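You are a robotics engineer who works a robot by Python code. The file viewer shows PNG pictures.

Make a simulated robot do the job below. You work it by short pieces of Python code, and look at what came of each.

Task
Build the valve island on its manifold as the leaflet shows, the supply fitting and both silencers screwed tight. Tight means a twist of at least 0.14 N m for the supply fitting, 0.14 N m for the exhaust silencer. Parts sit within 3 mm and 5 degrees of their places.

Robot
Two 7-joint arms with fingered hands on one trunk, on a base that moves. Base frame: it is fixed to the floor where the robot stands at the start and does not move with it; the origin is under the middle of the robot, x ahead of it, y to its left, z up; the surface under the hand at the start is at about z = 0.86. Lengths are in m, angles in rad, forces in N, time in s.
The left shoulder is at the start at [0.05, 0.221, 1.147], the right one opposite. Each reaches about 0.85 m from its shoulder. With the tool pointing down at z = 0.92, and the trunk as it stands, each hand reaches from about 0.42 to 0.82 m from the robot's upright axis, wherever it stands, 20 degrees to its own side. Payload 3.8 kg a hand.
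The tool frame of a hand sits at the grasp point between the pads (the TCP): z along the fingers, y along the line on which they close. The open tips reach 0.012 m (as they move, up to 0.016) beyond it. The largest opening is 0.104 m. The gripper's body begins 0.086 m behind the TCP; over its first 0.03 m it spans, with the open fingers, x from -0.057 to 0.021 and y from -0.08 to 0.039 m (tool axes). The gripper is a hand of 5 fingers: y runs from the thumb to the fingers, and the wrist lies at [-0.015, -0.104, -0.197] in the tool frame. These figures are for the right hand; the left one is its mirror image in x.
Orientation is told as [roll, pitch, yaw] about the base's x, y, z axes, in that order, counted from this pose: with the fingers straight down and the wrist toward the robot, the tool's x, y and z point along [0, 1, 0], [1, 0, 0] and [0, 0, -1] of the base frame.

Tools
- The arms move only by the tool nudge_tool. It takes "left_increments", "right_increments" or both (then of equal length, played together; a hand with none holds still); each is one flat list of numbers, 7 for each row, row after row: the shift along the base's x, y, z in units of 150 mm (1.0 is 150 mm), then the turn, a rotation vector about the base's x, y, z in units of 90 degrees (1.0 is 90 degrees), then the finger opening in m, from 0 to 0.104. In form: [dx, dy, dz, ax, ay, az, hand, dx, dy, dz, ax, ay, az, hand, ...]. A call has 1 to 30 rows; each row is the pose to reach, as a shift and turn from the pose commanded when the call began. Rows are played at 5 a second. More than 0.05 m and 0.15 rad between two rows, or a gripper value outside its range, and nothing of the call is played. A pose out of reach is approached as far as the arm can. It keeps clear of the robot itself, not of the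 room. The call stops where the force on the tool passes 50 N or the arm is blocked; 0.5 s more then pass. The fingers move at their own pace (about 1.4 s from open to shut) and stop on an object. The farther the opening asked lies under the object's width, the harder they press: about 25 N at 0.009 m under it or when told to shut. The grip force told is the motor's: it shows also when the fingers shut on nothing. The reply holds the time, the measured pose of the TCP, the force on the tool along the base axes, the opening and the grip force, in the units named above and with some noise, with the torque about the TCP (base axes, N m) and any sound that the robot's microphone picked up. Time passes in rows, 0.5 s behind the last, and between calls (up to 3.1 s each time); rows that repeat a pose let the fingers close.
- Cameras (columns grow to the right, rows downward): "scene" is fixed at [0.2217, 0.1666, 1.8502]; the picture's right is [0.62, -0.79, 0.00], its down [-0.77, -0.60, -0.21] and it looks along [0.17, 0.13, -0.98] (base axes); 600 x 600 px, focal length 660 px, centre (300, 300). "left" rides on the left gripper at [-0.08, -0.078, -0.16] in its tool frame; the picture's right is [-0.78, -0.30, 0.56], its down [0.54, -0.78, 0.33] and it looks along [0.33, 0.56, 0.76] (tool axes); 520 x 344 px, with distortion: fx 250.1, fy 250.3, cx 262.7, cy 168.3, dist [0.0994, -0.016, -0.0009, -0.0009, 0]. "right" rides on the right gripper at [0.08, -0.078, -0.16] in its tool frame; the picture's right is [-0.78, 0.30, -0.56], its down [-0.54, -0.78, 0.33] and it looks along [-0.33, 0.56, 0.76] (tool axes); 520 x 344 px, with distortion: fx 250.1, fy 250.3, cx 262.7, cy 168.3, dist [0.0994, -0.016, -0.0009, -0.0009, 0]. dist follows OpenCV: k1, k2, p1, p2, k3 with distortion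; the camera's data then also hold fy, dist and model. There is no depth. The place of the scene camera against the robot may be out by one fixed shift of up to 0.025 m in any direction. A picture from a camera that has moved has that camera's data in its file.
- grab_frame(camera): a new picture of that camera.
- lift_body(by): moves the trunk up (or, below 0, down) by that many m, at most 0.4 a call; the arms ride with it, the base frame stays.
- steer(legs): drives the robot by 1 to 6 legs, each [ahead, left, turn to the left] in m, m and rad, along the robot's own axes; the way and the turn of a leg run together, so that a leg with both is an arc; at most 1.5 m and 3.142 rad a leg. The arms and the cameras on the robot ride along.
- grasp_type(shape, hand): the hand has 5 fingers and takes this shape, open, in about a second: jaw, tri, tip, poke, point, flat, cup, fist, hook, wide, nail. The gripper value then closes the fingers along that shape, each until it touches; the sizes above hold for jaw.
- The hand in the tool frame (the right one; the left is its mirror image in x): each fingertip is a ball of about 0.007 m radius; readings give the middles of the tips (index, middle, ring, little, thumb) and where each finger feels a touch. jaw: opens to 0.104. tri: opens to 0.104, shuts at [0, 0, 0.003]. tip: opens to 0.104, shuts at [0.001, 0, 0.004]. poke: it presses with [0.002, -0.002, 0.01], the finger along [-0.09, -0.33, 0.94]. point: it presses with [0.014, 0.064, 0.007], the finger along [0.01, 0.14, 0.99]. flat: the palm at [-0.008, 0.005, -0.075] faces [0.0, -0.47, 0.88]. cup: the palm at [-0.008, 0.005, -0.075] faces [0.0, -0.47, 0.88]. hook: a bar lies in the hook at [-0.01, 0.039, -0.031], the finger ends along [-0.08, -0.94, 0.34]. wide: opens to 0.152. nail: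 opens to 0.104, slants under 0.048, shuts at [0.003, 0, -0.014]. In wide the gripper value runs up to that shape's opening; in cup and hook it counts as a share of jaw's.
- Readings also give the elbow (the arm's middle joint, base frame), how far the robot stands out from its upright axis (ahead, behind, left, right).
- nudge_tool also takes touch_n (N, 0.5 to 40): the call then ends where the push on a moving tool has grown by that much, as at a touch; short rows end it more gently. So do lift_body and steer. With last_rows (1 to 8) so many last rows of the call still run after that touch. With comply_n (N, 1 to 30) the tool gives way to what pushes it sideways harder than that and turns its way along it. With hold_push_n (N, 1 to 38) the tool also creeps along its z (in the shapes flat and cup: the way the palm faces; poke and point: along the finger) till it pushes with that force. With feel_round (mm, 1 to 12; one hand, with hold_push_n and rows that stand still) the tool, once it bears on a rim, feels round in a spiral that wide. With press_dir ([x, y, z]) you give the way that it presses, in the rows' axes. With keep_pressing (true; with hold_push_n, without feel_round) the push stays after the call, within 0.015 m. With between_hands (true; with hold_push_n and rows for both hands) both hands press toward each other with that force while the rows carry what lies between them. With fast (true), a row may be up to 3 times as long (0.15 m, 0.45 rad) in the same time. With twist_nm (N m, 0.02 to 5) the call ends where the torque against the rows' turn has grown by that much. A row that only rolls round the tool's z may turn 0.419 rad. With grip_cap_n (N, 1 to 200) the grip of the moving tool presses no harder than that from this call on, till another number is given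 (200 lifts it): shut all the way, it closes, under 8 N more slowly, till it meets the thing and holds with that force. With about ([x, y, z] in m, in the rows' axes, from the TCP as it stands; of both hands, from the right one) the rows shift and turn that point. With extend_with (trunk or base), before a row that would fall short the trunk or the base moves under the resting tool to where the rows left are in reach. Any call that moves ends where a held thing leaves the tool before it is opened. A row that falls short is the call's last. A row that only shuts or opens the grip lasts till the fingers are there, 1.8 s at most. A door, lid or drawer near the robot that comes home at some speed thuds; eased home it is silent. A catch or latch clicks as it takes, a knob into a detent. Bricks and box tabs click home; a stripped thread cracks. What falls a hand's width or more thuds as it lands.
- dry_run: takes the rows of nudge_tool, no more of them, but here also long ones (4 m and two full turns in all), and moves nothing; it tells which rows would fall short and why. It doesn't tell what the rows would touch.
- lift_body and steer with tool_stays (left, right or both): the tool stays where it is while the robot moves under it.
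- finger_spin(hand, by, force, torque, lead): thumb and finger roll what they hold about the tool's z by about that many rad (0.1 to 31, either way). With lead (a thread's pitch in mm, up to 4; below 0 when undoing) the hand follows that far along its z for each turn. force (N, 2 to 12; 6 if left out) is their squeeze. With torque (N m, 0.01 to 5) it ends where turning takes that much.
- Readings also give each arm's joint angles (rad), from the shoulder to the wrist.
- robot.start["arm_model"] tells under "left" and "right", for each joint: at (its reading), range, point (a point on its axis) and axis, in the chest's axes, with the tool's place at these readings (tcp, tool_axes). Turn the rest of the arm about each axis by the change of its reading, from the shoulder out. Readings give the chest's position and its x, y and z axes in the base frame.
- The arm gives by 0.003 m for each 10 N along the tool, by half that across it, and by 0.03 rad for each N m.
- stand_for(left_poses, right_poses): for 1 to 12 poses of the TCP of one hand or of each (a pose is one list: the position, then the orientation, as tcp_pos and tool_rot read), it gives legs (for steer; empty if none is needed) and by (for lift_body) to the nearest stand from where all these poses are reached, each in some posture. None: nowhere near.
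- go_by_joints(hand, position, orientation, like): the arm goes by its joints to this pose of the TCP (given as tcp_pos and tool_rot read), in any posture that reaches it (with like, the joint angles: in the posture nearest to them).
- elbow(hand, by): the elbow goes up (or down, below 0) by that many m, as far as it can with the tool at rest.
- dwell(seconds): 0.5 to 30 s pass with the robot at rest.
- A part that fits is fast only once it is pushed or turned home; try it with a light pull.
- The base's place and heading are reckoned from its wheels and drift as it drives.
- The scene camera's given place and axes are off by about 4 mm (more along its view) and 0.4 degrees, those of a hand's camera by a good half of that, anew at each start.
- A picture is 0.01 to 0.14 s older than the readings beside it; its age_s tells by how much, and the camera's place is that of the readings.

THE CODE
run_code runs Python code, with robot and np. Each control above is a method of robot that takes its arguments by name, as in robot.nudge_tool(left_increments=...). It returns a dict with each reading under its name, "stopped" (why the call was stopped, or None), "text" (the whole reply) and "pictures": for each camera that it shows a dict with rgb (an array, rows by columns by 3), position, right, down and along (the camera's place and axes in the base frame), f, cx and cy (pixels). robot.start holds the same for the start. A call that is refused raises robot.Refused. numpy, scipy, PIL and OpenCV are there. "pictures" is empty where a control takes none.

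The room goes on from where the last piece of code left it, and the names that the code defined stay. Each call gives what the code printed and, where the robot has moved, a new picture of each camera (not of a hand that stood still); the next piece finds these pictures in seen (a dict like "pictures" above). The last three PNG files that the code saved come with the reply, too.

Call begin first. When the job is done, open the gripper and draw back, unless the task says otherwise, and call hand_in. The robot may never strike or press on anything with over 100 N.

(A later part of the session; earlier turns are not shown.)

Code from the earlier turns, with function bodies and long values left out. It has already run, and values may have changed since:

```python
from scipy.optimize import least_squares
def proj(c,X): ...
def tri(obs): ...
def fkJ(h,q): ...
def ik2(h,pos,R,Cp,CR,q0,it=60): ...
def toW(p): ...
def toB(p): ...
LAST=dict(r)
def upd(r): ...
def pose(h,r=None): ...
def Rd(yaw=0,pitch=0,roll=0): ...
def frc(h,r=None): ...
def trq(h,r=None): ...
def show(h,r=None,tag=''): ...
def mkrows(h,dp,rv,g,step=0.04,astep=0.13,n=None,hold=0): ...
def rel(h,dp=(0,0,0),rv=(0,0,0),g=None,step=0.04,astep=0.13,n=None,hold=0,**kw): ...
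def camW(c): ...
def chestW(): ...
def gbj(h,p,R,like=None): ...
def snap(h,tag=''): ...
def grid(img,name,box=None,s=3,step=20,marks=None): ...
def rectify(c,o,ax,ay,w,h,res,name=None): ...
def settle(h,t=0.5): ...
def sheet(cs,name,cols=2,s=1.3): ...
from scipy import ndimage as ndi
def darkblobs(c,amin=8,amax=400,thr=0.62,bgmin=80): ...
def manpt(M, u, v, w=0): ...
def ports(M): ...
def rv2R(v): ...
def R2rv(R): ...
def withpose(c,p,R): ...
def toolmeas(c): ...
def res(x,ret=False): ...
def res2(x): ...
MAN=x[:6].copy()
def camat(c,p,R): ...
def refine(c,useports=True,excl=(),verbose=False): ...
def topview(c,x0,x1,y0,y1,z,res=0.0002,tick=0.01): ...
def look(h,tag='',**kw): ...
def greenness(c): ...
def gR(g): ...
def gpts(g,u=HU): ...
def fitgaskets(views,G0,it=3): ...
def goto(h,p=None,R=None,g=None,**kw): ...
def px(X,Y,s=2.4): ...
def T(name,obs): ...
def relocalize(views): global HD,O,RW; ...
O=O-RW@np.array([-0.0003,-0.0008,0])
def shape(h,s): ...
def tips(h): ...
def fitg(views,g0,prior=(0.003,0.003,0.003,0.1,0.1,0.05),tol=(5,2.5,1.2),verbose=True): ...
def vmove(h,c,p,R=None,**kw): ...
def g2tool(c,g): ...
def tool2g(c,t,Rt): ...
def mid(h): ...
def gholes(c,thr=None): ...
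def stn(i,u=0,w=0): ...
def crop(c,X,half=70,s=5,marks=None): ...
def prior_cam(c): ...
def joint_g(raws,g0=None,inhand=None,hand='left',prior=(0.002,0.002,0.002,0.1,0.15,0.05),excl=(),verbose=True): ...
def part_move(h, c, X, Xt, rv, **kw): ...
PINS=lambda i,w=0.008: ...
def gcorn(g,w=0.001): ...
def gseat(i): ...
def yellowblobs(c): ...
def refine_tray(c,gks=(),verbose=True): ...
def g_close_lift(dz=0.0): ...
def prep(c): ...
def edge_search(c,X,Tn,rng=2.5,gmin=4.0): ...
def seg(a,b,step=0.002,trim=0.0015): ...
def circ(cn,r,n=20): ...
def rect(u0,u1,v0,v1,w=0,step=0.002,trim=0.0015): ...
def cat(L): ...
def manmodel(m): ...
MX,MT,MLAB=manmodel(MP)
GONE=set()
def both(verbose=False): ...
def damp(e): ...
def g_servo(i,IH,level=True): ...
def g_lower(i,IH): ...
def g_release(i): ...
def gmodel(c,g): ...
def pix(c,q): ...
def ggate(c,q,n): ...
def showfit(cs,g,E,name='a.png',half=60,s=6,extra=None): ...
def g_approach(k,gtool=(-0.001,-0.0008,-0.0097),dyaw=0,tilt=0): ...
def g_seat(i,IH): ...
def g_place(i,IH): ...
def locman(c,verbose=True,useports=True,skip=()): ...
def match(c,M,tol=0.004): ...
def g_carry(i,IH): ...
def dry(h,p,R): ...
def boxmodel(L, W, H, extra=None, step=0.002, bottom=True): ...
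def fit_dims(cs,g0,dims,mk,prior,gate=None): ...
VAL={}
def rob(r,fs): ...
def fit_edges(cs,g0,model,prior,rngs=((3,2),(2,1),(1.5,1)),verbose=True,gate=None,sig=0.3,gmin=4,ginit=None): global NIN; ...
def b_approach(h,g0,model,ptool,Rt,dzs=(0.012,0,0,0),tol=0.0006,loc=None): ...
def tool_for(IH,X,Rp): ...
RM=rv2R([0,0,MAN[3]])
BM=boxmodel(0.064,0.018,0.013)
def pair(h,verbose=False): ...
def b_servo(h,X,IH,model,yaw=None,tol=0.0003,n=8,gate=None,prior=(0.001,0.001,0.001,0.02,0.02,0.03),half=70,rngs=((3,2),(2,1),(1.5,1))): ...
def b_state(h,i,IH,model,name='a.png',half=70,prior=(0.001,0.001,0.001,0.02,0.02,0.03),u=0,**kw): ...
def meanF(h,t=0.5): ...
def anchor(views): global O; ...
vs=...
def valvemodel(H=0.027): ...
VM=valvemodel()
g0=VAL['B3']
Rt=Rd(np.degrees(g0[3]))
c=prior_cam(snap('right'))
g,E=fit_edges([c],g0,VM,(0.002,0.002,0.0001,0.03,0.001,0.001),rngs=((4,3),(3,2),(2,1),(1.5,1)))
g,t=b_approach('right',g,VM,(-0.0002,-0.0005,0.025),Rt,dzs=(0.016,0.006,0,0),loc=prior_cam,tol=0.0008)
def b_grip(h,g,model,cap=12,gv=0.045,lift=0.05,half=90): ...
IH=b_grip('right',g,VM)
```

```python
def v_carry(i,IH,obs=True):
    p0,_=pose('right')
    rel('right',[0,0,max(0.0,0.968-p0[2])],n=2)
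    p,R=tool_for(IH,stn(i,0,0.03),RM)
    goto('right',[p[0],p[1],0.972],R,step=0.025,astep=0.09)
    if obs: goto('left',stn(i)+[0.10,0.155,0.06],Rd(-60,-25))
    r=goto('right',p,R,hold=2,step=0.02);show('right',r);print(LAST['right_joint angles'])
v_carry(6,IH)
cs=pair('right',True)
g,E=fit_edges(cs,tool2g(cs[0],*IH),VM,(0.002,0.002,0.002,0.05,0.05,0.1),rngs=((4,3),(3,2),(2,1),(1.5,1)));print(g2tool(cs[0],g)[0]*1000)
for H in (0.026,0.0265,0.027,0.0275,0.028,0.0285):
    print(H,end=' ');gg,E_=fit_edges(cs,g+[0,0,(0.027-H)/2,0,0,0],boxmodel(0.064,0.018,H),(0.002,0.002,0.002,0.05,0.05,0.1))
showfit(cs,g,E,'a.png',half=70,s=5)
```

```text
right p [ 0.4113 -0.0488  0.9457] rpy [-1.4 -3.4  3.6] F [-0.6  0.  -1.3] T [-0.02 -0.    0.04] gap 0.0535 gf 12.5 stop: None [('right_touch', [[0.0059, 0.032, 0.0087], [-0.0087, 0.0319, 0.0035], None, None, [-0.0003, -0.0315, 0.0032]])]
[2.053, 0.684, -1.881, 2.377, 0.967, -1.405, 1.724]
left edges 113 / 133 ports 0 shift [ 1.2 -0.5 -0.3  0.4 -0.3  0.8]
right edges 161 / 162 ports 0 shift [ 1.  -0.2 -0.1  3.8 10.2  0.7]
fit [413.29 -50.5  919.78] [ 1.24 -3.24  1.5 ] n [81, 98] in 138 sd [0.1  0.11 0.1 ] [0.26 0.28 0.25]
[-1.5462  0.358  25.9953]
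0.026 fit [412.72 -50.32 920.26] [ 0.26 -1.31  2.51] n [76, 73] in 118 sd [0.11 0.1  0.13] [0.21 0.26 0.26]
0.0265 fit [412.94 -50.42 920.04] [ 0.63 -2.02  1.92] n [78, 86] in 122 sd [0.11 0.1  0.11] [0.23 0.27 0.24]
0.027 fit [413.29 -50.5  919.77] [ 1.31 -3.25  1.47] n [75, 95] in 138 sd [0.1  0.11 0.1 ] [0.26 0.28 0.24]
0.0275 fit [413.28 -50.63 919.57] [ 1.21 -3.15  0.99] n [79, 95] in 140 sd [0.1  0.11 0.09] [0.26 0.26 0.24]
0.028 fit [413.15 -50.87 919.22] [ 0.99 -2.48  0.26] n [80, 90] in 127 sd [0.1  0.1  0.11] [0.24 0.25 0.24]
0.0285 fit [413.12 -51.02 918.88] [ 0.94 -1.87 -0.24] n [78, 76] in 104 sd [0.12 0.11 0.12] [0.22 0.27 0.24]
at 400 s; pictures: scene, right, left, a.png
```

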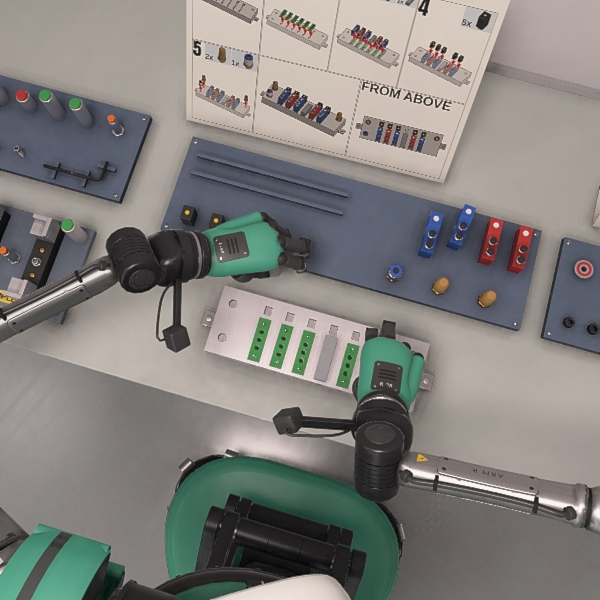

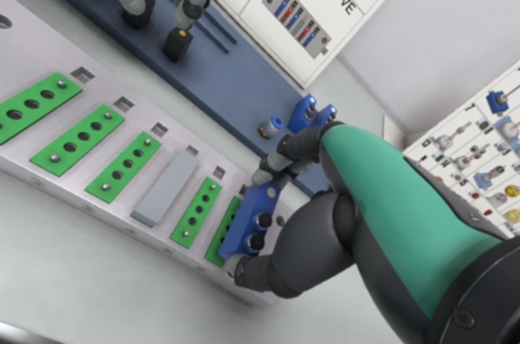

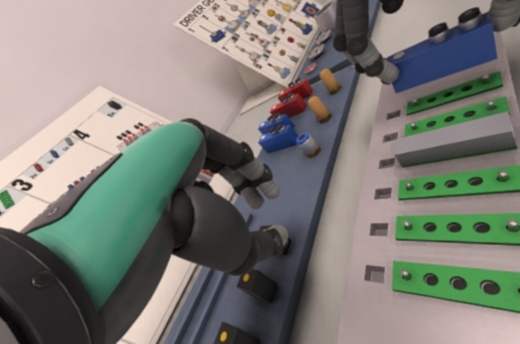

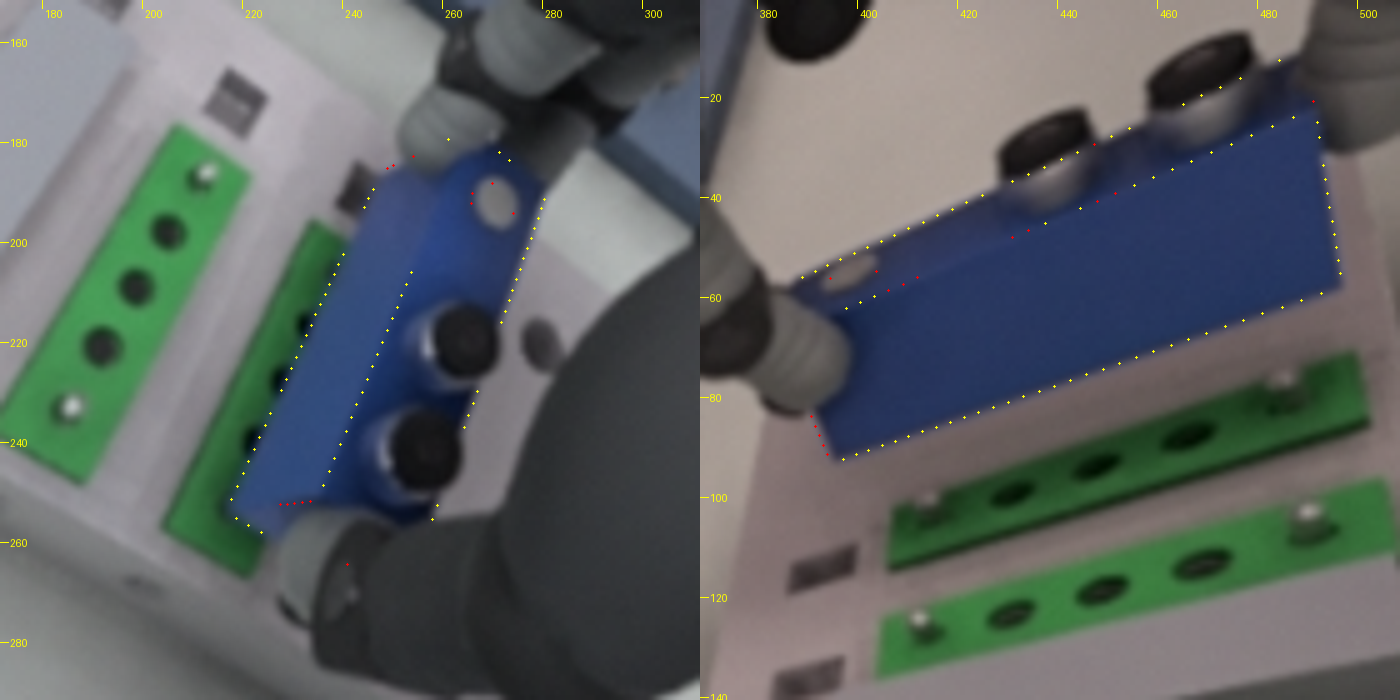

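```python
Osave=O.copy()
def shiftview(c,d):
    c=dict(c);c['position']=c['position']+d;c['tcp']=c['tcp']+d;return c
vs2=[locman(shiftview(c,np.array([0,0.0005,0])),False) for c in vs]
STATIC={}
for i in (1,2,3,5,6):
    gg,E=fit_edges(vs2,gseat(i)+[0,0,0.0006,0,0,0],gmodel,(0.001,0.001,0.0003,0.03,0.001,0.001),gate=ggate);print((gg[:3]-stn(i))*1000)
    STATIC['g%d'%i]=(gg,gmodel,ggate)
gg,E=fit_edges(vs2,np.r_[stn(4,0,0.003),MAN[3],0,0],BM,(0.001,0.001,0.001,0.03,0.01,0.01));print((gg[:3]-stn(4))*1000)
STATIC['blank']=(gg,boxmodel(0.064,0.018,0.013,bottom=False),None)
def static_edges(c):
    keep=~np.isin(MLAB,list(GONE));X=[MX[keep]];Tn=[MT[keep]];G=[np.zeros(keep.sum(),int)];gates=[None]
    for k,(gg,model,gate) in STATIC.items():
        x,t=model(c,gg);R=gR(gg);X.append(x@R.T+gg[:3]);Tn.append(t@R.T);gates.append(gate);G.append(np.full(len(x),len(gates)-1))
    return np.vstack(X),np.vstack(Tn),np.concatenate(G),gates
def sobs(cc,SE,rng):
    X,Tn,G,gates=SE;q,n,ok,b=edge_search(cc,X,Tn,rng)
    for j,gate in enumerate(gates):
        s=(G==j)&ok
        if gate is not None and s.any(): ok[s]&=gate(cc,q[s],n[s])
    return X[ok],q[ok],n[ok]
PS=np.array([0.0008]*3+[0.002]*3)
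def locman(c,verbose=True,**kw):
    p=prior_cam(c);p['lin']=prep(c);SE=static_edges(p)
    K=lambda d: camat(p,p['tp']+d[:3],rv2R(d[3:])@p['tR'])
    best=None
    for d in [np.r_[a,0,0,0] for a in ([0,0,0],[.0013,0,0],[-.0013,0,0],[0,.0013,0],[0,-.0013,0])]:
        cc=K(d)
        for rng,fs in ((2.5,2),(2.0,1.5),(1.5,1)):
            X,q,n=sobs(cc,SE,rng)
            s=least_squares(lambda d:np.r_[rob(((proj(K(d),X)-q)*n).sum(1)/0.3,fs)*0.6,d/PS],d,x_scale=1e-3,max_nfev=8);d=s.x;cc=K(d)
        rr=((proj(cc,X)-q)*n).sum(1)/0.3
        sc=np.exp(-0.5*rr**2).sum()-0.5*((d/PS)**2).sum()
        if best is None or sc>best[0]: best=(sc,cc,d,(np.abs(rr)<1.5).sum(),len(rr),(X,q,n))
    sc,cc,d,ni,no,ob=best;cc['sob']=ob;cc['pri']=p;cc['d']=d
    if verbose: print(c['h'],'edges',ni,'/',no,'shift',(d*1000).round(1))
    return cc
def joint(cs,g0,model,prior,gate=None,rngs=((3,2),(2,1),(1.5,1))):
    g0=np.array(g0,float);prior=np.array(prior,float);x=np.r_[g0,np.concatenate([c['d'] for c in cs])]
    def cams(x):
        return [camat(c['pri'],c['pri']['tp']+x[6+6*k:9+6*k],rv2R(x[9+6*k:12+6*k])@c['pri']['tR']) for k,c in enumerate(cs)]
    for rng,fs in rngs:
        E=[];g=x[:6];R=gR(g)
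        for c in cams(x):
            X,Tn=model(c,g);q,n,ok,b=edge_search(c,X@R.T+g[:3],Tn@R.T,rng,3.0)
            if gate is not None: ok&=gate(c,q,n)
            E.append((X[ok],q[ok],n[ok]))
        def f(x):
            R=gR(x[:6]);cc=cams(x);o=[]
            for c,(X,q,n) in zip(cc,E):
                if len(X): o.append(rob(((proj(c,X@R.T+x[:3])-q)*n).sum(1)/0.3,fs)*0.6)
            for k,c in enumerate(cc):
                X,q,n=cs[k]['sob'];o.append(rob(((proj(c,X)-q)*n).sum(1)/0.3,1)*0.6);o.append(x[6+6*k:12+6*k]/PS)
            return np.concatenate(o+[(x[:6]-g0)/prior])
        s=least_squares(f,x,x_scale=1e-3,max_nfev=10);x=s.x
    global NIN;n_=sum(len(e[0]) for e in E);NIN='%d/%d'%((np.abs(s.fun[:n_])<0.66).sum(),n_)
    return x[:6],E,cams(x)
def showloc(c,name):
    from PIL import ImageDraw
    im=grid(c['rgb'],None,None,2.6,step=0);d=ImageDraw.Draw(im);X,q,n=c['sob']
    for a,b in zip(proj(c,X),q):
        P_=(a+0.5)*2.6;d.ellipse([P_[0]-1,P_[1]-1,P_[0]+1,P_[1]+1],fill='yellow' if np.linalg.norm(a-b)<0.5 else 'red')
    im.save(name)
cs=pair('right',True);showloc(cs[0],'b.png')
for H in (0.026,0.027,0.028):
    gg,E,cc=joint(cs,tool2g(cs[0],*IH),boxmodel(0.064,0.018,H),(0.002,0.002,0.002,0.05,0.05,0.1),rngs=((4,3),(3,2),(2,1),(1.5,1)));print(H,(gg[:3]*1000).round(2),np.degrees(gg[3:]).round(2),NIN,g2tool(cc[0],gg)[0]*1000)
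    if H==0.027: showfit(cc,gg,E,'a.png',half=70,s=5)
```

```text
fit [414.28 113.37 893.77] [ 0.19  0.01 -0.  ] n [80, 43, 82, 66] in 267 sd [0.05 0.04 0.06] [0.12 0.08 0.09]
[ 0.4251 -0.1861  1.6283]
fit [413.93  80.28 893.84] [-0.37 -0.   -0.  ] n [76, 58, 84, 77] in 289 sd [0.05 0.04 0.05] [0.13 0.08 0.09]
[ 0.2011 -0.2768  1.6933]
fit [413.94  47.14 893.82] [-0.17  0.02 -0.01] n [58, 64, 80, 76] in 262 sd [0.06 0.04 0.06] [0.14 0.08 0.09]
[ 0.3339 -0.4087  1.6783]
fit [413.22 -18.76 893.84] [-0.11  0.02 -0.01] n [45, 79, 58, 84] in 262 sd [0.06 0.04 0.06] [0.13 0.08 0.09]
[-0.1302 -0.3108  1.6977]
fit [413.32 -51.48 893.82] [-0.15  0.02 -0.01] n [43, 81, 48, 84] in 249 sd [0.06 0.04 0.06] [0.12 0.08 0.09]
[ 0.0939 -0.032   1.6764]
fit [413.08  14.51 896.35] [-0.01 -0.07 -0.19] n [70, 75, 52, 56] in 240 sd [0.09 0.08 0.05] [0.12 0.15 0.28]
[-0.4013 -0.0415  4.2027]
left edges 494 / 519 shift [ 1.1 -0.3  0.1  0.1  0.   0.3]
right edges 506 / 554 shift [ 0.2  0.  -0.2  1.7  1.  -0.3]
0.026 [412.31 -49.99 920.77] [ 0.22 -1.45  2.23] 117/166 [-1.1368 -0.1148 24.8483]
0.027 [412.98 -50.21 920.27] [ 1.02 -3.14  1.09] 136/176 [-1.4039  0.5862 25.4481]
0.028 [412.6  -50.61 919.62] [ 0.67 -2.12  0.12] 129/181 [-1.7486  0.1542 26.1185]
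at 400 s; pictures: b.png, a.png
```

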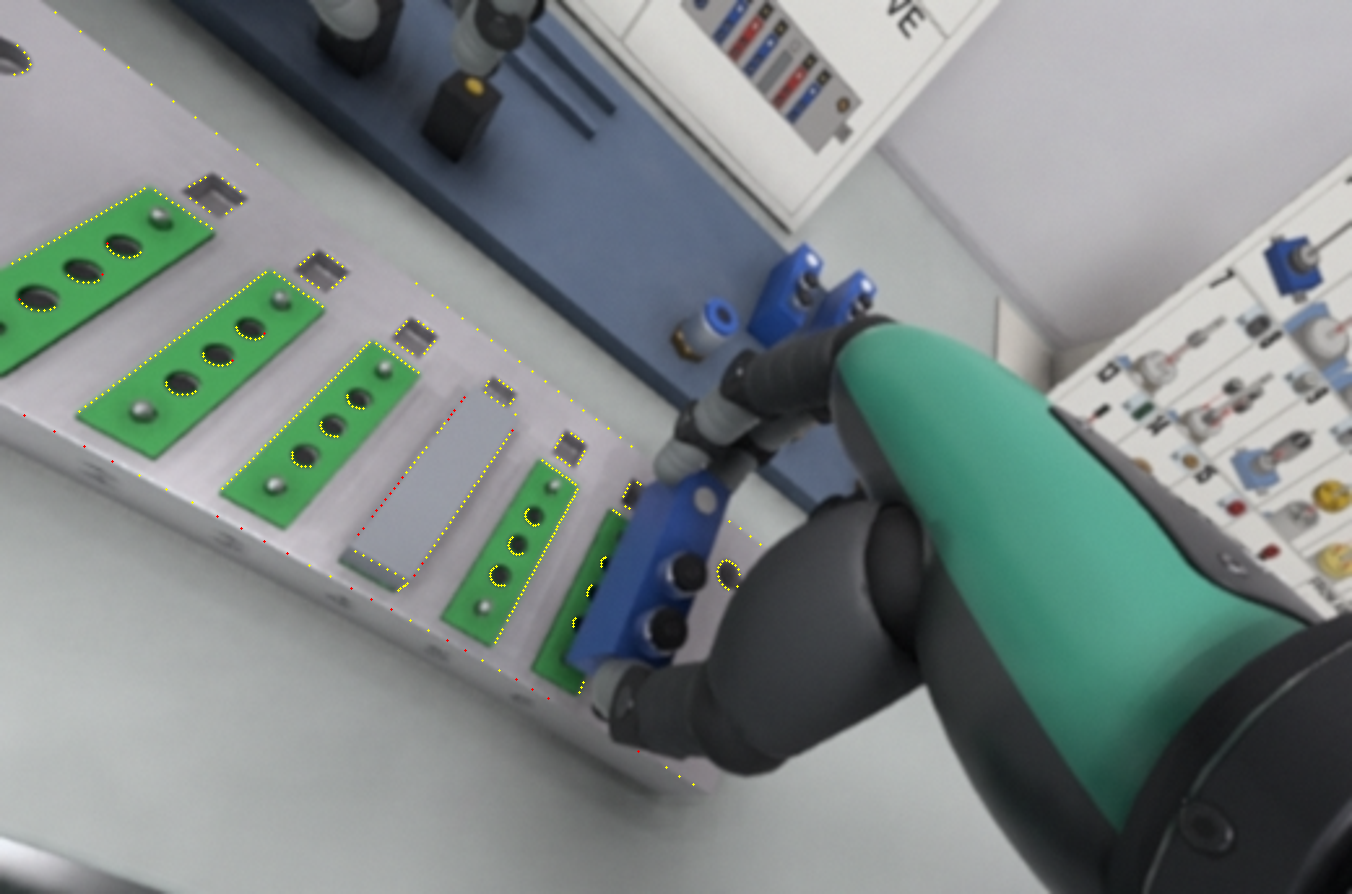

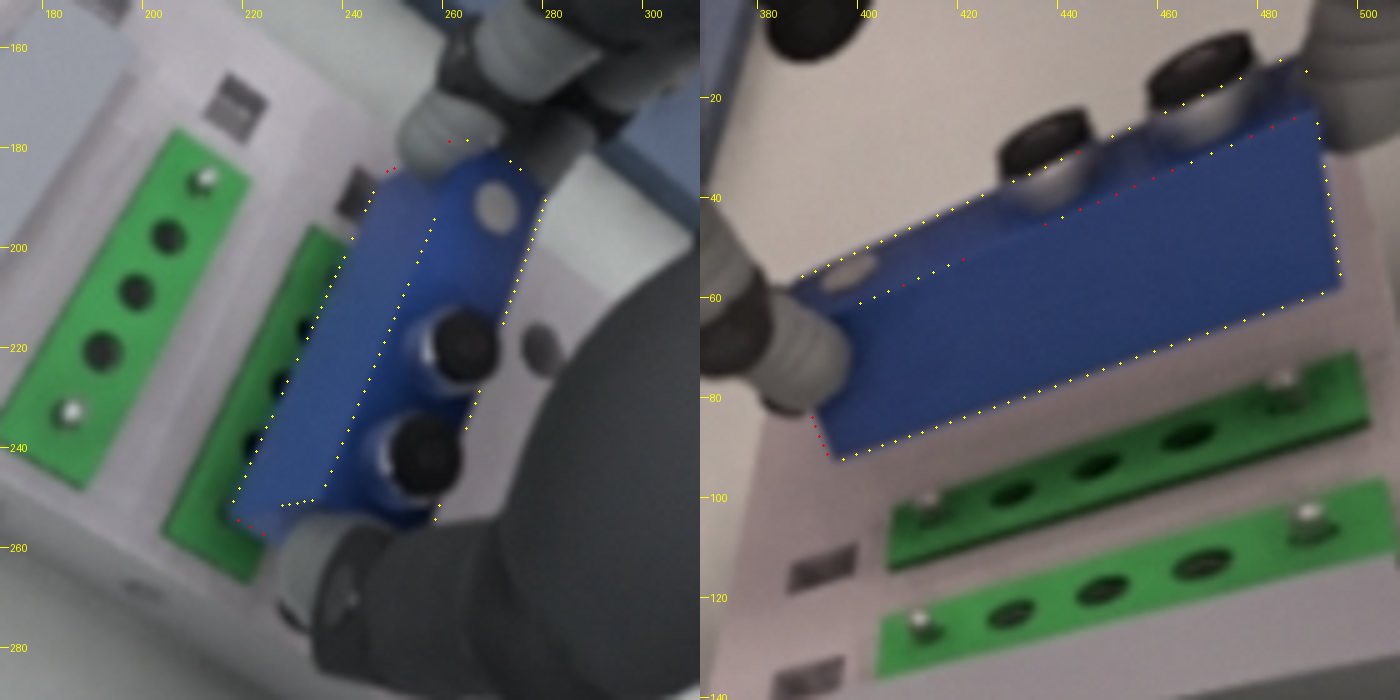

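```python
del STATIC['blank']
VM2=boxmodel(0.064,0.018,0.0274)
def b_servo(h,X,IH,model,yaw=None,tol=0.00035,n=7,gate=None,prior=(0.001,0.001,0.001,0.02,0.02,0.03),half=70,rngs=((3,2),(2,1),(1.5,1)),rtol=0.02):
    Rp=rv2R([0,0,MAN[3] if yaw is None else yaw])
    for it in range(n):
        cs=pair(h,it==0);g,E,cs=joint(cs,tool2g(cs[0],*IH),model,np.array(prior)*(2 if it==0 else 1),gate=gate,rngs=(((4,3),) if it==0 else ())+tuple(rngs));IH=g2tool(cs[0],g)
        e=X-g[:3];rv=R2rv(Rp@gR(g).T);print('  err',(e*1000).round(2),np.degrees(rv).round(2),NIN,'inhand',(IH[0]*1000).round(1))
        if np.abs(e[:2]).max()<tol and abs(e[2])<0.001 and abs(rv[2])<0.009 and np.abs(rv[:2]).max()<rtol: break
        if it==n-1: break
        rv=np.where(np.abs(rv)<np.array([0.012,0.012,0.004]),0,rv)*0.75
        if abs(e[2])<0.0008: e[2]=0
        part_move(h,cs[0],g[:3],g[:3]+damp(e),rv,hold=2,step=0.01)
    showfit(cs,g,E,'a.png',half=half,s=350/half)
    return IH,X-g[:3],g
def b_state(h,i,IH,model,name='b.png',half=70,prior=(0.001,0.001,0.001,0.02,0.02,0.03),u=0,X=None,**kw):
    cs=pair(h);g,E,cs=joint(cs,tool2g(cs[0],*IH),model,prior,**kw);X=stn(i,u) if X is None else X
    print('  off',((g[:3]-X)*1000).round(2),np.degrees(R2rv(gR(g)@RM.T)).round(2),NIN,'inhand',(g2tool(cs[0],g)[0]*1000).round(1))
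    showfit(cs,g,E,name,half=half,s=350/half);return g,g2tool(cs[0],g)
IH,e,g=b_servo('right',stn(6,0,0.011),IH,VM2)
```

```text
left edges 431 / 452 shift [ 1.1 -0.3  0.  -0.2  0.   0.4]
right edges 463 / 486 shift [ 0.3  0.  -0.2  1.7  1.1 -0.2]
  err [  0.27  -1.16 -16.95] [-0.82  3.01 -1.29] 144/175 inhand [-1.5  0.5 25.6]
  err [-0.38  0.03 -0.11] [-0.01  1.12 -0.66] 151/179 inhand [-1.7  0.5 26. ]
  err [-0.36  0.3  -0.55] [ 0.14  0.56 -0.04] 147/185 inhand [-1.7  0.7 26. ]
  err [0.41 0.49 0.06] [ 0.18  0.47 -0.08] 148/185 inhand [-1.7  0.8 26. ]
  err [ 0.35 -0.42 -0.24] [ 0.18  0.55 -0.08] 149/188 inhand [-1.7  0.8 26.1]
  err [ 0.43 -0.58 -0.36] [ 0.07  0.52 -0.08] 144/179 inhand [-1.6  0.8 25.9]
  err [-0.12  0.47 -0.72] [ 0.17  0.54 -0.07] 147/187 inhand [-1.7  0.8 26. ]
at 404 s; pictures: scene, right, a.png
```

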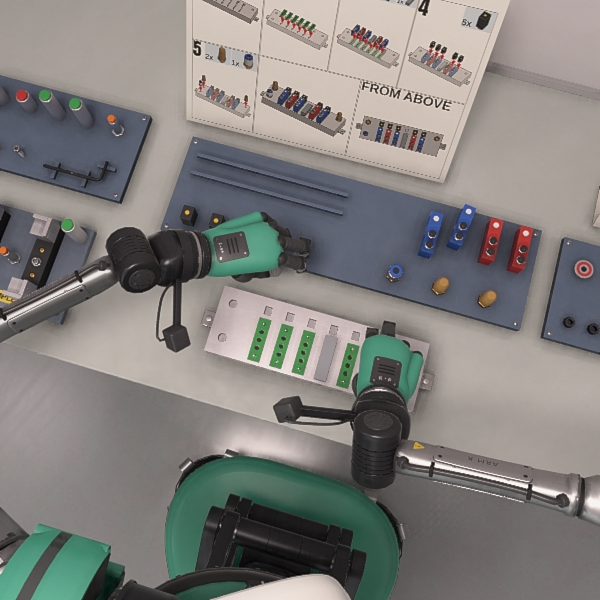

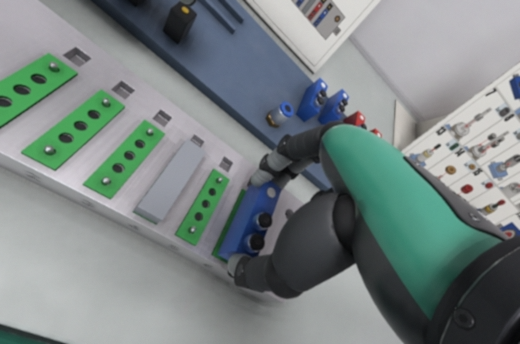

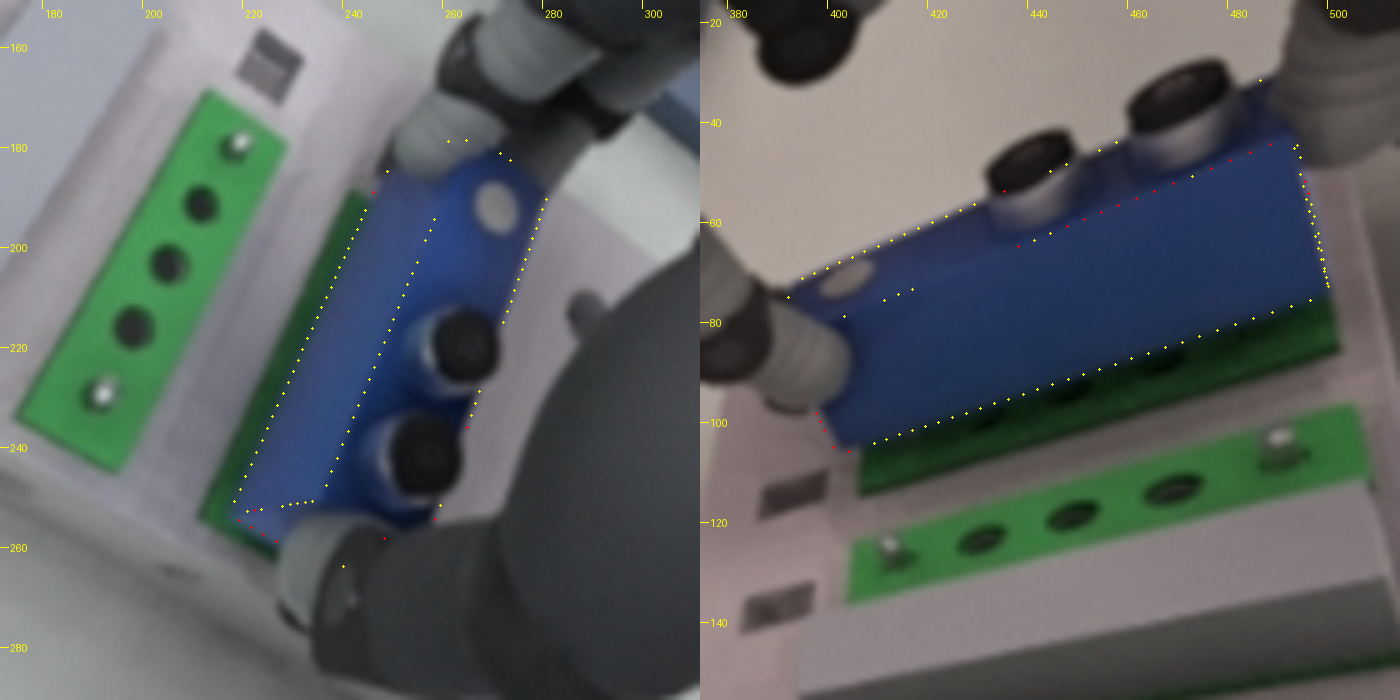

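```python
r=rel('right',[0,0,-0.012],n=12,touch_n=4);show('right',r);print(r.get('heard'))
g,IH=b_state('right',6,IH,VM2)
```

```text
right p [ 0.4127 -0.048   0.9197] rpy [-1.9 -0.3  2.2] F [-0.8  0.2  0.5] T [ 0.    0.06 -0.01] gap 0.054 gf 11.5 stop: stopped in row 12 (right hand): the force on the tool changed by as much as was asked; the commanded pose now lies on the row's line, as far along as the tool got [('right_touch', [[0.0062, 0.032, 0.0074], [-0.009, 0.032, 0.0045], None, None, [0.0004, -0.031, 0.0031]]), ('heard', 'snap')]
snap
  off [0.5  1.61 4.14] [ 3.2  -0.72  0.39] 141/160 inhand [ 0.1  0.9 24.6]
at 407 s; pictures: scene, right, b.png
```

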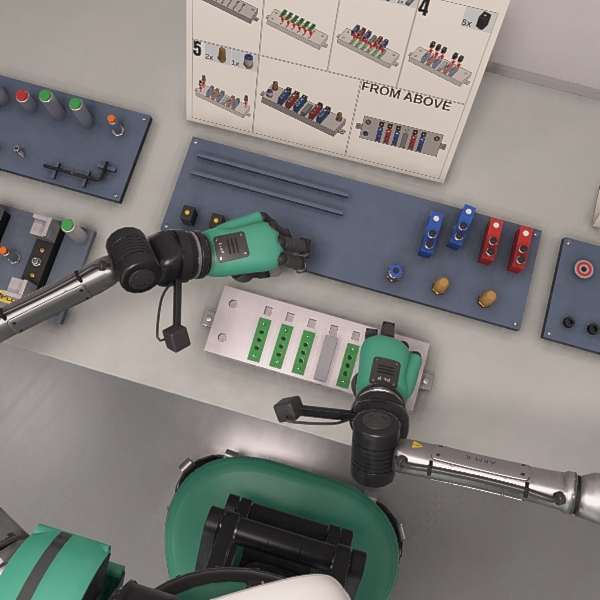

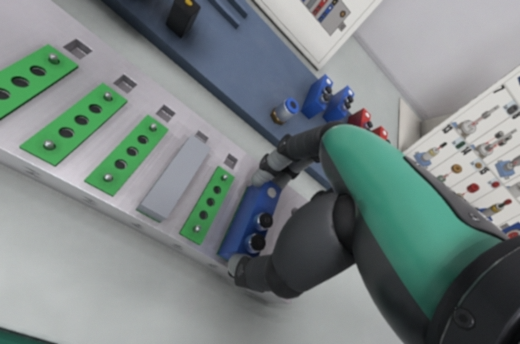

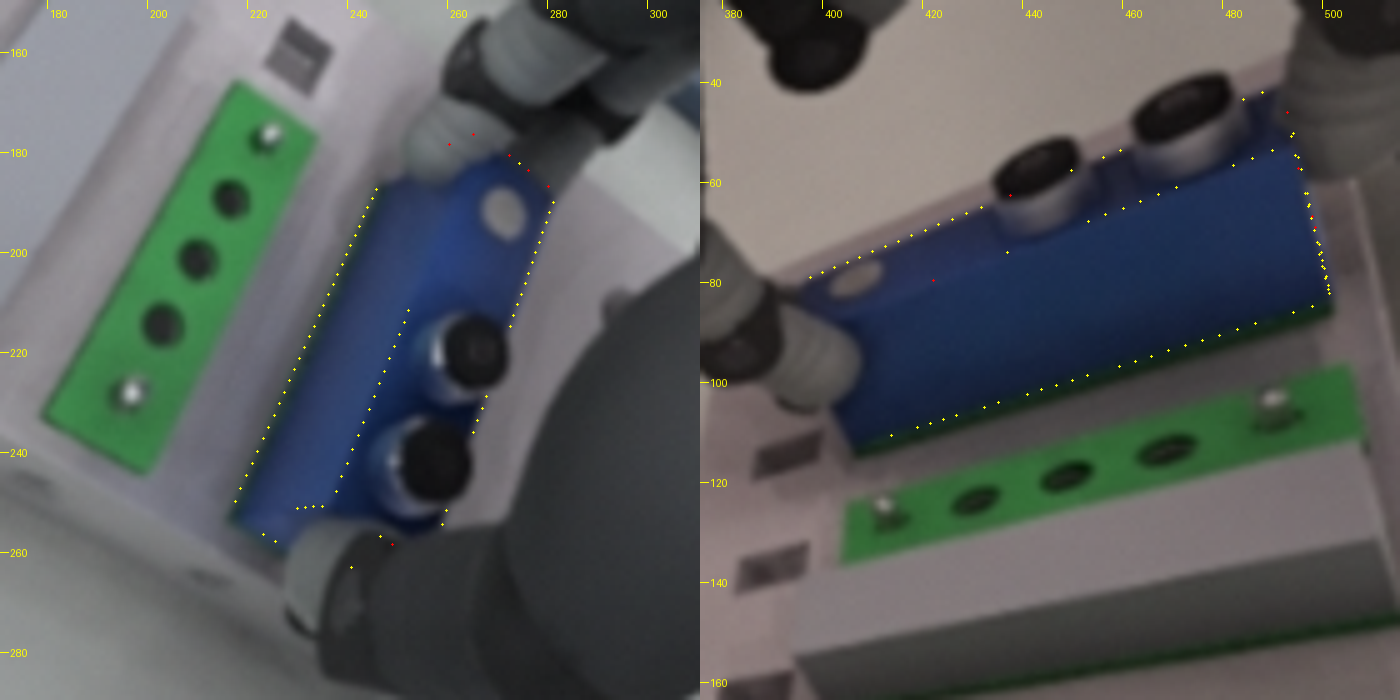

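```python
def press_pull(h,push=10,pull=2.5):
    r=rel(h,n=1,hold=4,hold_push_n=push);print('push',meanF(h).round(1),pose(h)[0],r.get('heard'))
    F=meanF(h);z0=pose(h)[0][2]
    for k in range(10):
        dz=0.001 if F[2]<3 else min(0.003,F[2]*0.0003)
        r=rel(h,[0,0,dz],hold=1);F=meanF(h)
        if F[2]<-pull or pose(h)[0][2]-z0>0.007: break
    print('pull',F.round(1),pose(h)[0],r.get('heard'),k)
    fast=F[2]<-pull
    rel(h,[0,0,-0.0015],hold=1)
    return fast
fast=press_pull('right');print(fast)
g,IH=b_state('right',6,IH,VM2)
if fast:
    r=rel('right',g=0.078,n=1,hold=3);r=rel('right',[0,0,0.05],n=4)
    r=goto('right',stn(6)+[0.07,-0.08,0.07],Rd(60,-10),hold=2)
    cs=pair('right');gg,E,cc=joint(cs,np.r_[stn(6,0,0.003),MAN[3],0,0],VM2,(0.002,0.002,0.002,0.05,0.05,0.1))
    print(((gg[:3]-stn(6))*1000).round(2),np.degrees(R2rv(gR(gg)@RM.T)).round(2),NIN);showfit(cc,gg,E,'a.png',half=70,s=5)
```

```text
push [ 1.2 -0.4  8.6] [ 0.4123 -0.049   0.9205] None
pull [ 2.3 -1.  -3.4] [ 0.4125 -0.0495  0.9198] None 3
True
  off [0.57 1.7  4.17] [ 3.46 -0.92  0.51] 150/158 inhand [ 0.1  1.6 24.2]
[ 0.25 -1.79  3.02] [-4.11 -0.19 -0.06] 145/193
at 419 s; pictures: scene, right, b.png, a.png
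```

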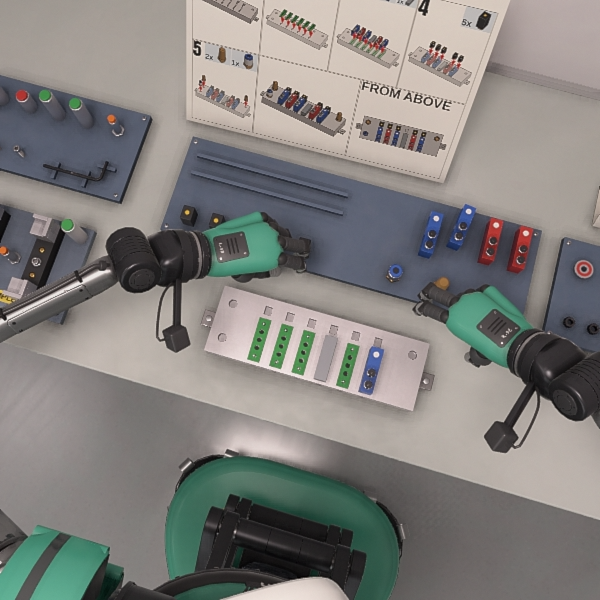

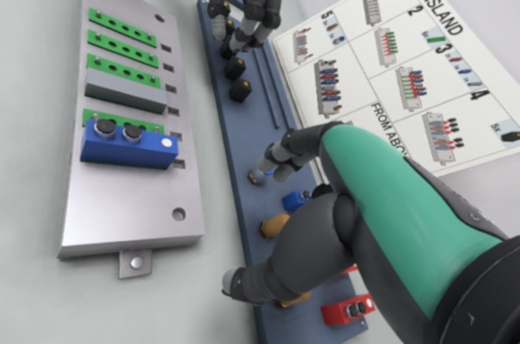

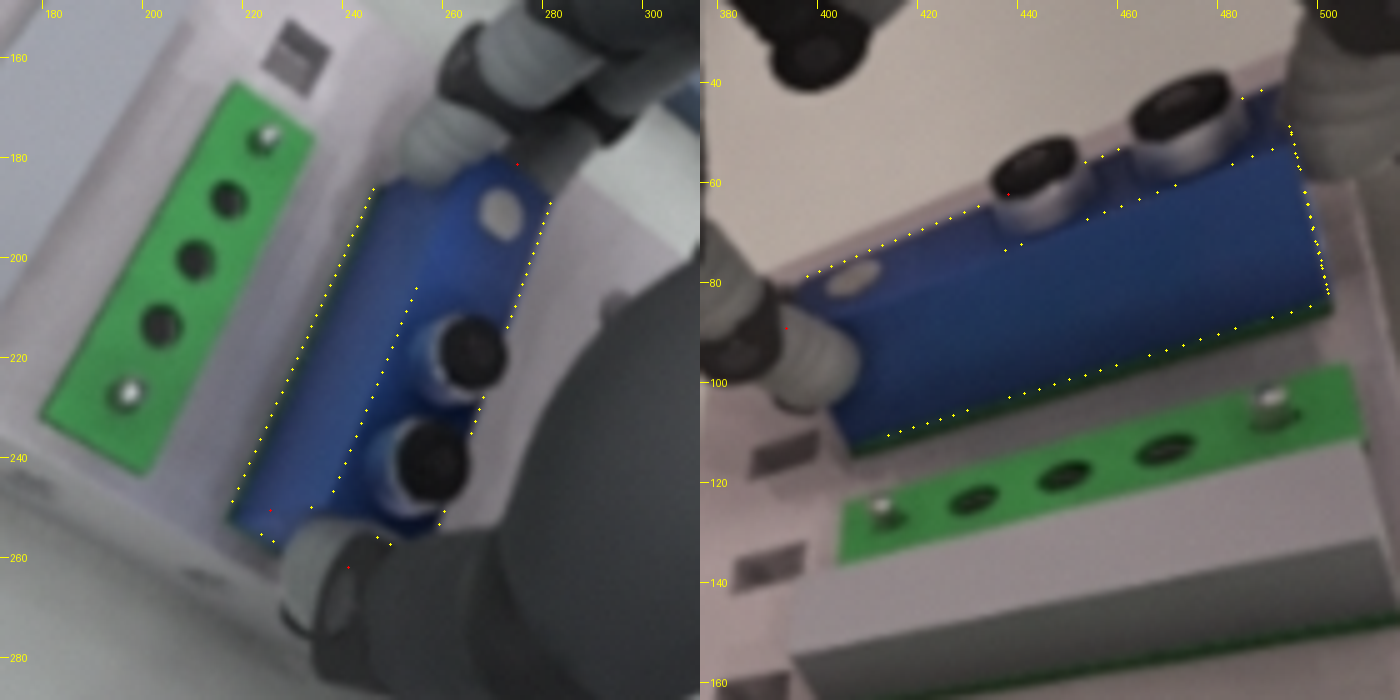

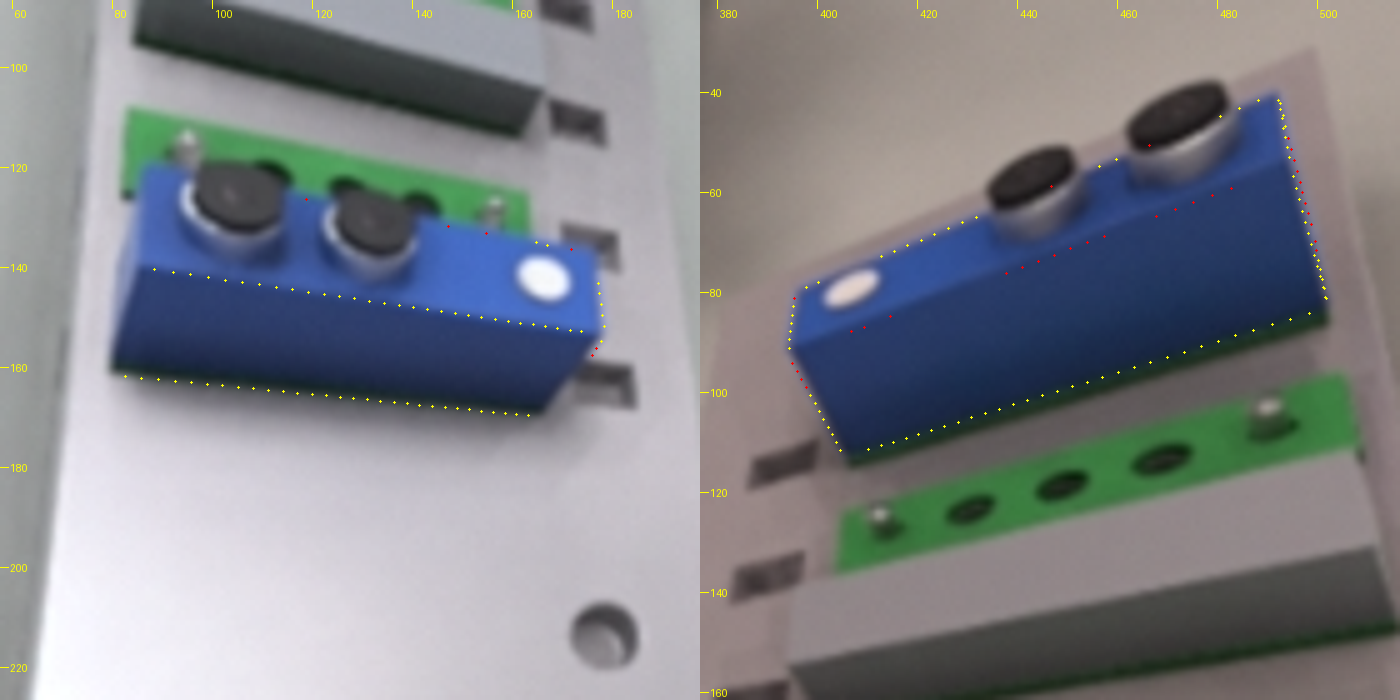

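```python
def whiteblob(c,X,rad=9):
    u,v=proj(c,X)[0];im=c['rgb'].astype(np.float32).min(2);yy,xx=np.mgrid[:344,:520];m=(xx-u)**2+(yy-v)**2<rad**2
    hi=np.percentile(im[m],92);lo=np.percentile(im[m],20);lab,n=ndi.label(m&(im>(hi+lo)/2));k=np.bincount(lab[lab>0]).argmax()
    md=ndi.binary_dilation(lab==k,iterations=2);w=np.clip((im-lo)/(hi-lo)-0.25,0,0.5)*md
    return np.array([(xx*w).sum(),(yy*w).sum()])/w.sum()
for H in (0.030,0.0305,0.031):
    gg,E,cc=joint(cs,np.r_[stn(6,0,0.0),MAN[3],0,0],boxmodel(0.064,0.018,H),(0.002,0.002,0.002,0.05,0.05,0.1))
    print(H,((gg[:3]-stn(6))*1000).round(2),np.degrees(R2rv(gR(gg)@RM.T)).round(2),NIN)
showfit(cc,gg,E,'a.png',half=70,s=5)
X,e_=tri([(c,whiteblob(c,stn(6,0.022,0.031))) for c in cs]);print((X-stn(6))*1000,e_)
```

```text
0.03 [0.16 0.03 0.59] [-0.61 -0.13 -0.08] 154/223
0.0305 [0.13 0.07 0.38] [-0.34 -0.21 -0.19] 175/212
0.031 [0.06 0.13 0.09] [-0.19 -0.18 -0.26] 173/210
[21.8153 -0.2932 32.7879] [array([-0.1,  0. ]), array([-0.1,  0. ])]
at 419 s; pictures: a.png
```

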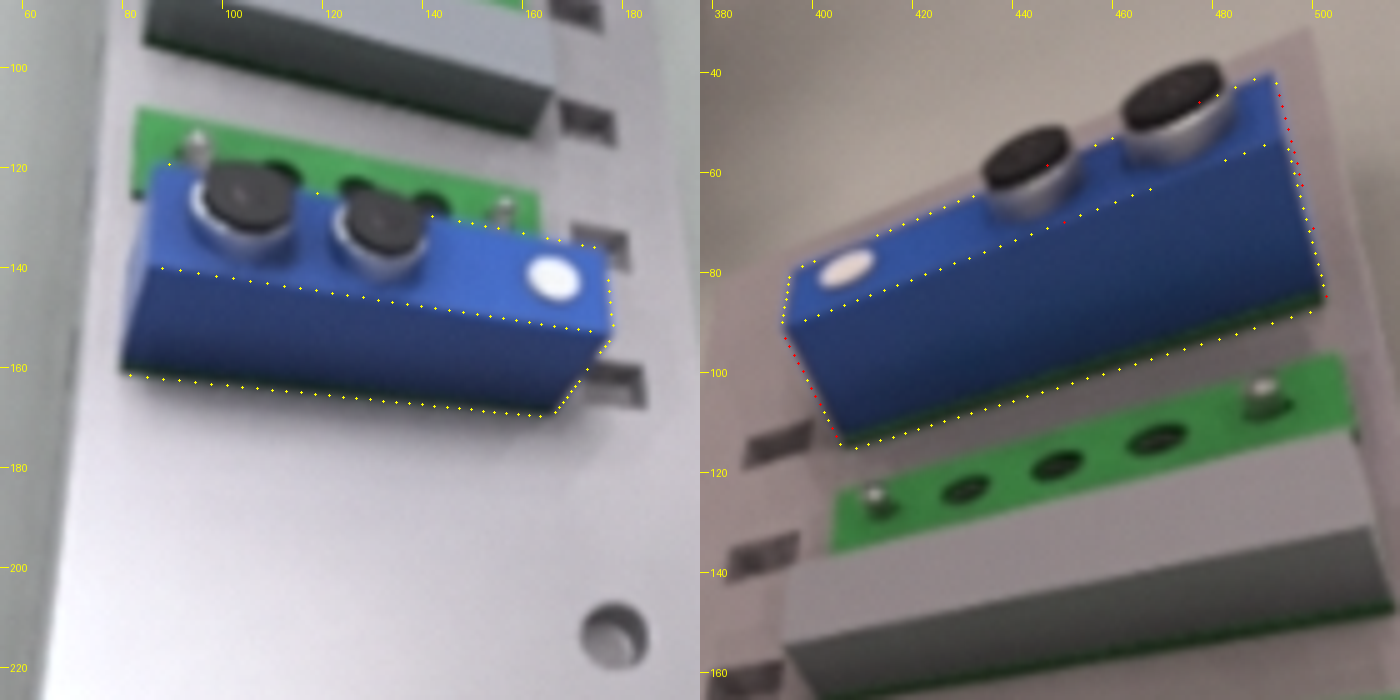

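```python
del STATIC['g6']
VM2=boxmodel(0.064,0.018,0.0277)
VM=boxmodel(0.064,0.018,0.0275,extra=[circ((0.0218,0,0.0292),0.0042,16)])
for k in VAL: VAL[k][2]=0.8745
def v_pick(nm):
    g0=VAL[nm];Rt=Rd(np.degrees(g0[3]))
    goto('right',[g0[0],g0[1],0.97],Rt,g=0.076)
    goto('right',[g0[0],g0[1],0.935],Rt,hold=2)
    g,t=b_approach('right',g0,VM,(-0.0001,-0.0005,0.0245),Rt,dzs=(0.018,0.006,0,0,0),loc=prior_cam,tol=0.0007)
    return g,t
g,t=v_pick('R1')
if abs(t[0])<0.0012 and t[2]<0.027: IH=b_grip('right',g,VM,cap=10)
```

```text
in tool [ 1.3 -1.7 58.5] 130 -0.3
in tool [-0.9 -0.7 43.4] 127 -0.4
in tool [-0.2 -0.9 30.7] 125 -0.5
in tool [-0.2 -0.9 25.5] 118 -0.4
in tool [-0.4 -0.8 25.4] 122 -0.3
fit [ 651.34 -174.85  874.43] [-0.3   0.08 -0.35] n [133] in 125 sd [0.1  0.08 0.14] [0.16 0.08 0.08]
in tool [-0.3 -0.2 24.8]
 right p [ 0.6515 -0.1749  0.9   ] rpy [-0.1 -0.1 -0.1] F [-1.1  0.7  0.7] T [-0.01 -0.05 -0.03] gap 0.0587 gf 10.1 stop: None [('right_touch', [[0.0091, 0.0308, 0.0037], [-0.0089, 0.0308, 0.0041], None, None, [-0.0003, -0.0329, 0.0025]])]
 right p [ 0.6535 -0.1757  0.9497] rpy [-0.1 -0.1 -0.1] F [-0.  -0.5 -0.8] T [-0.04  0.04  0.04] gap 0.0582 gf 10.3 stop: None [('right_touch', [[0.0083, 0.0301, 0.0038], [-0.0079, 0.0304, 0.0045], None, None, [-0.0004, -0.0324, 0.0031]])]
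fit [ 651.13 -174.3   922.82] [-0.29  3.35  0.68] n [101] in 84 sd [0.32 0.21 0.48] [0.24 0.49 0.27]
[ 0.0851 -1.3652 25.3472]
at 432 s; pictures: scene, right, a.png
```

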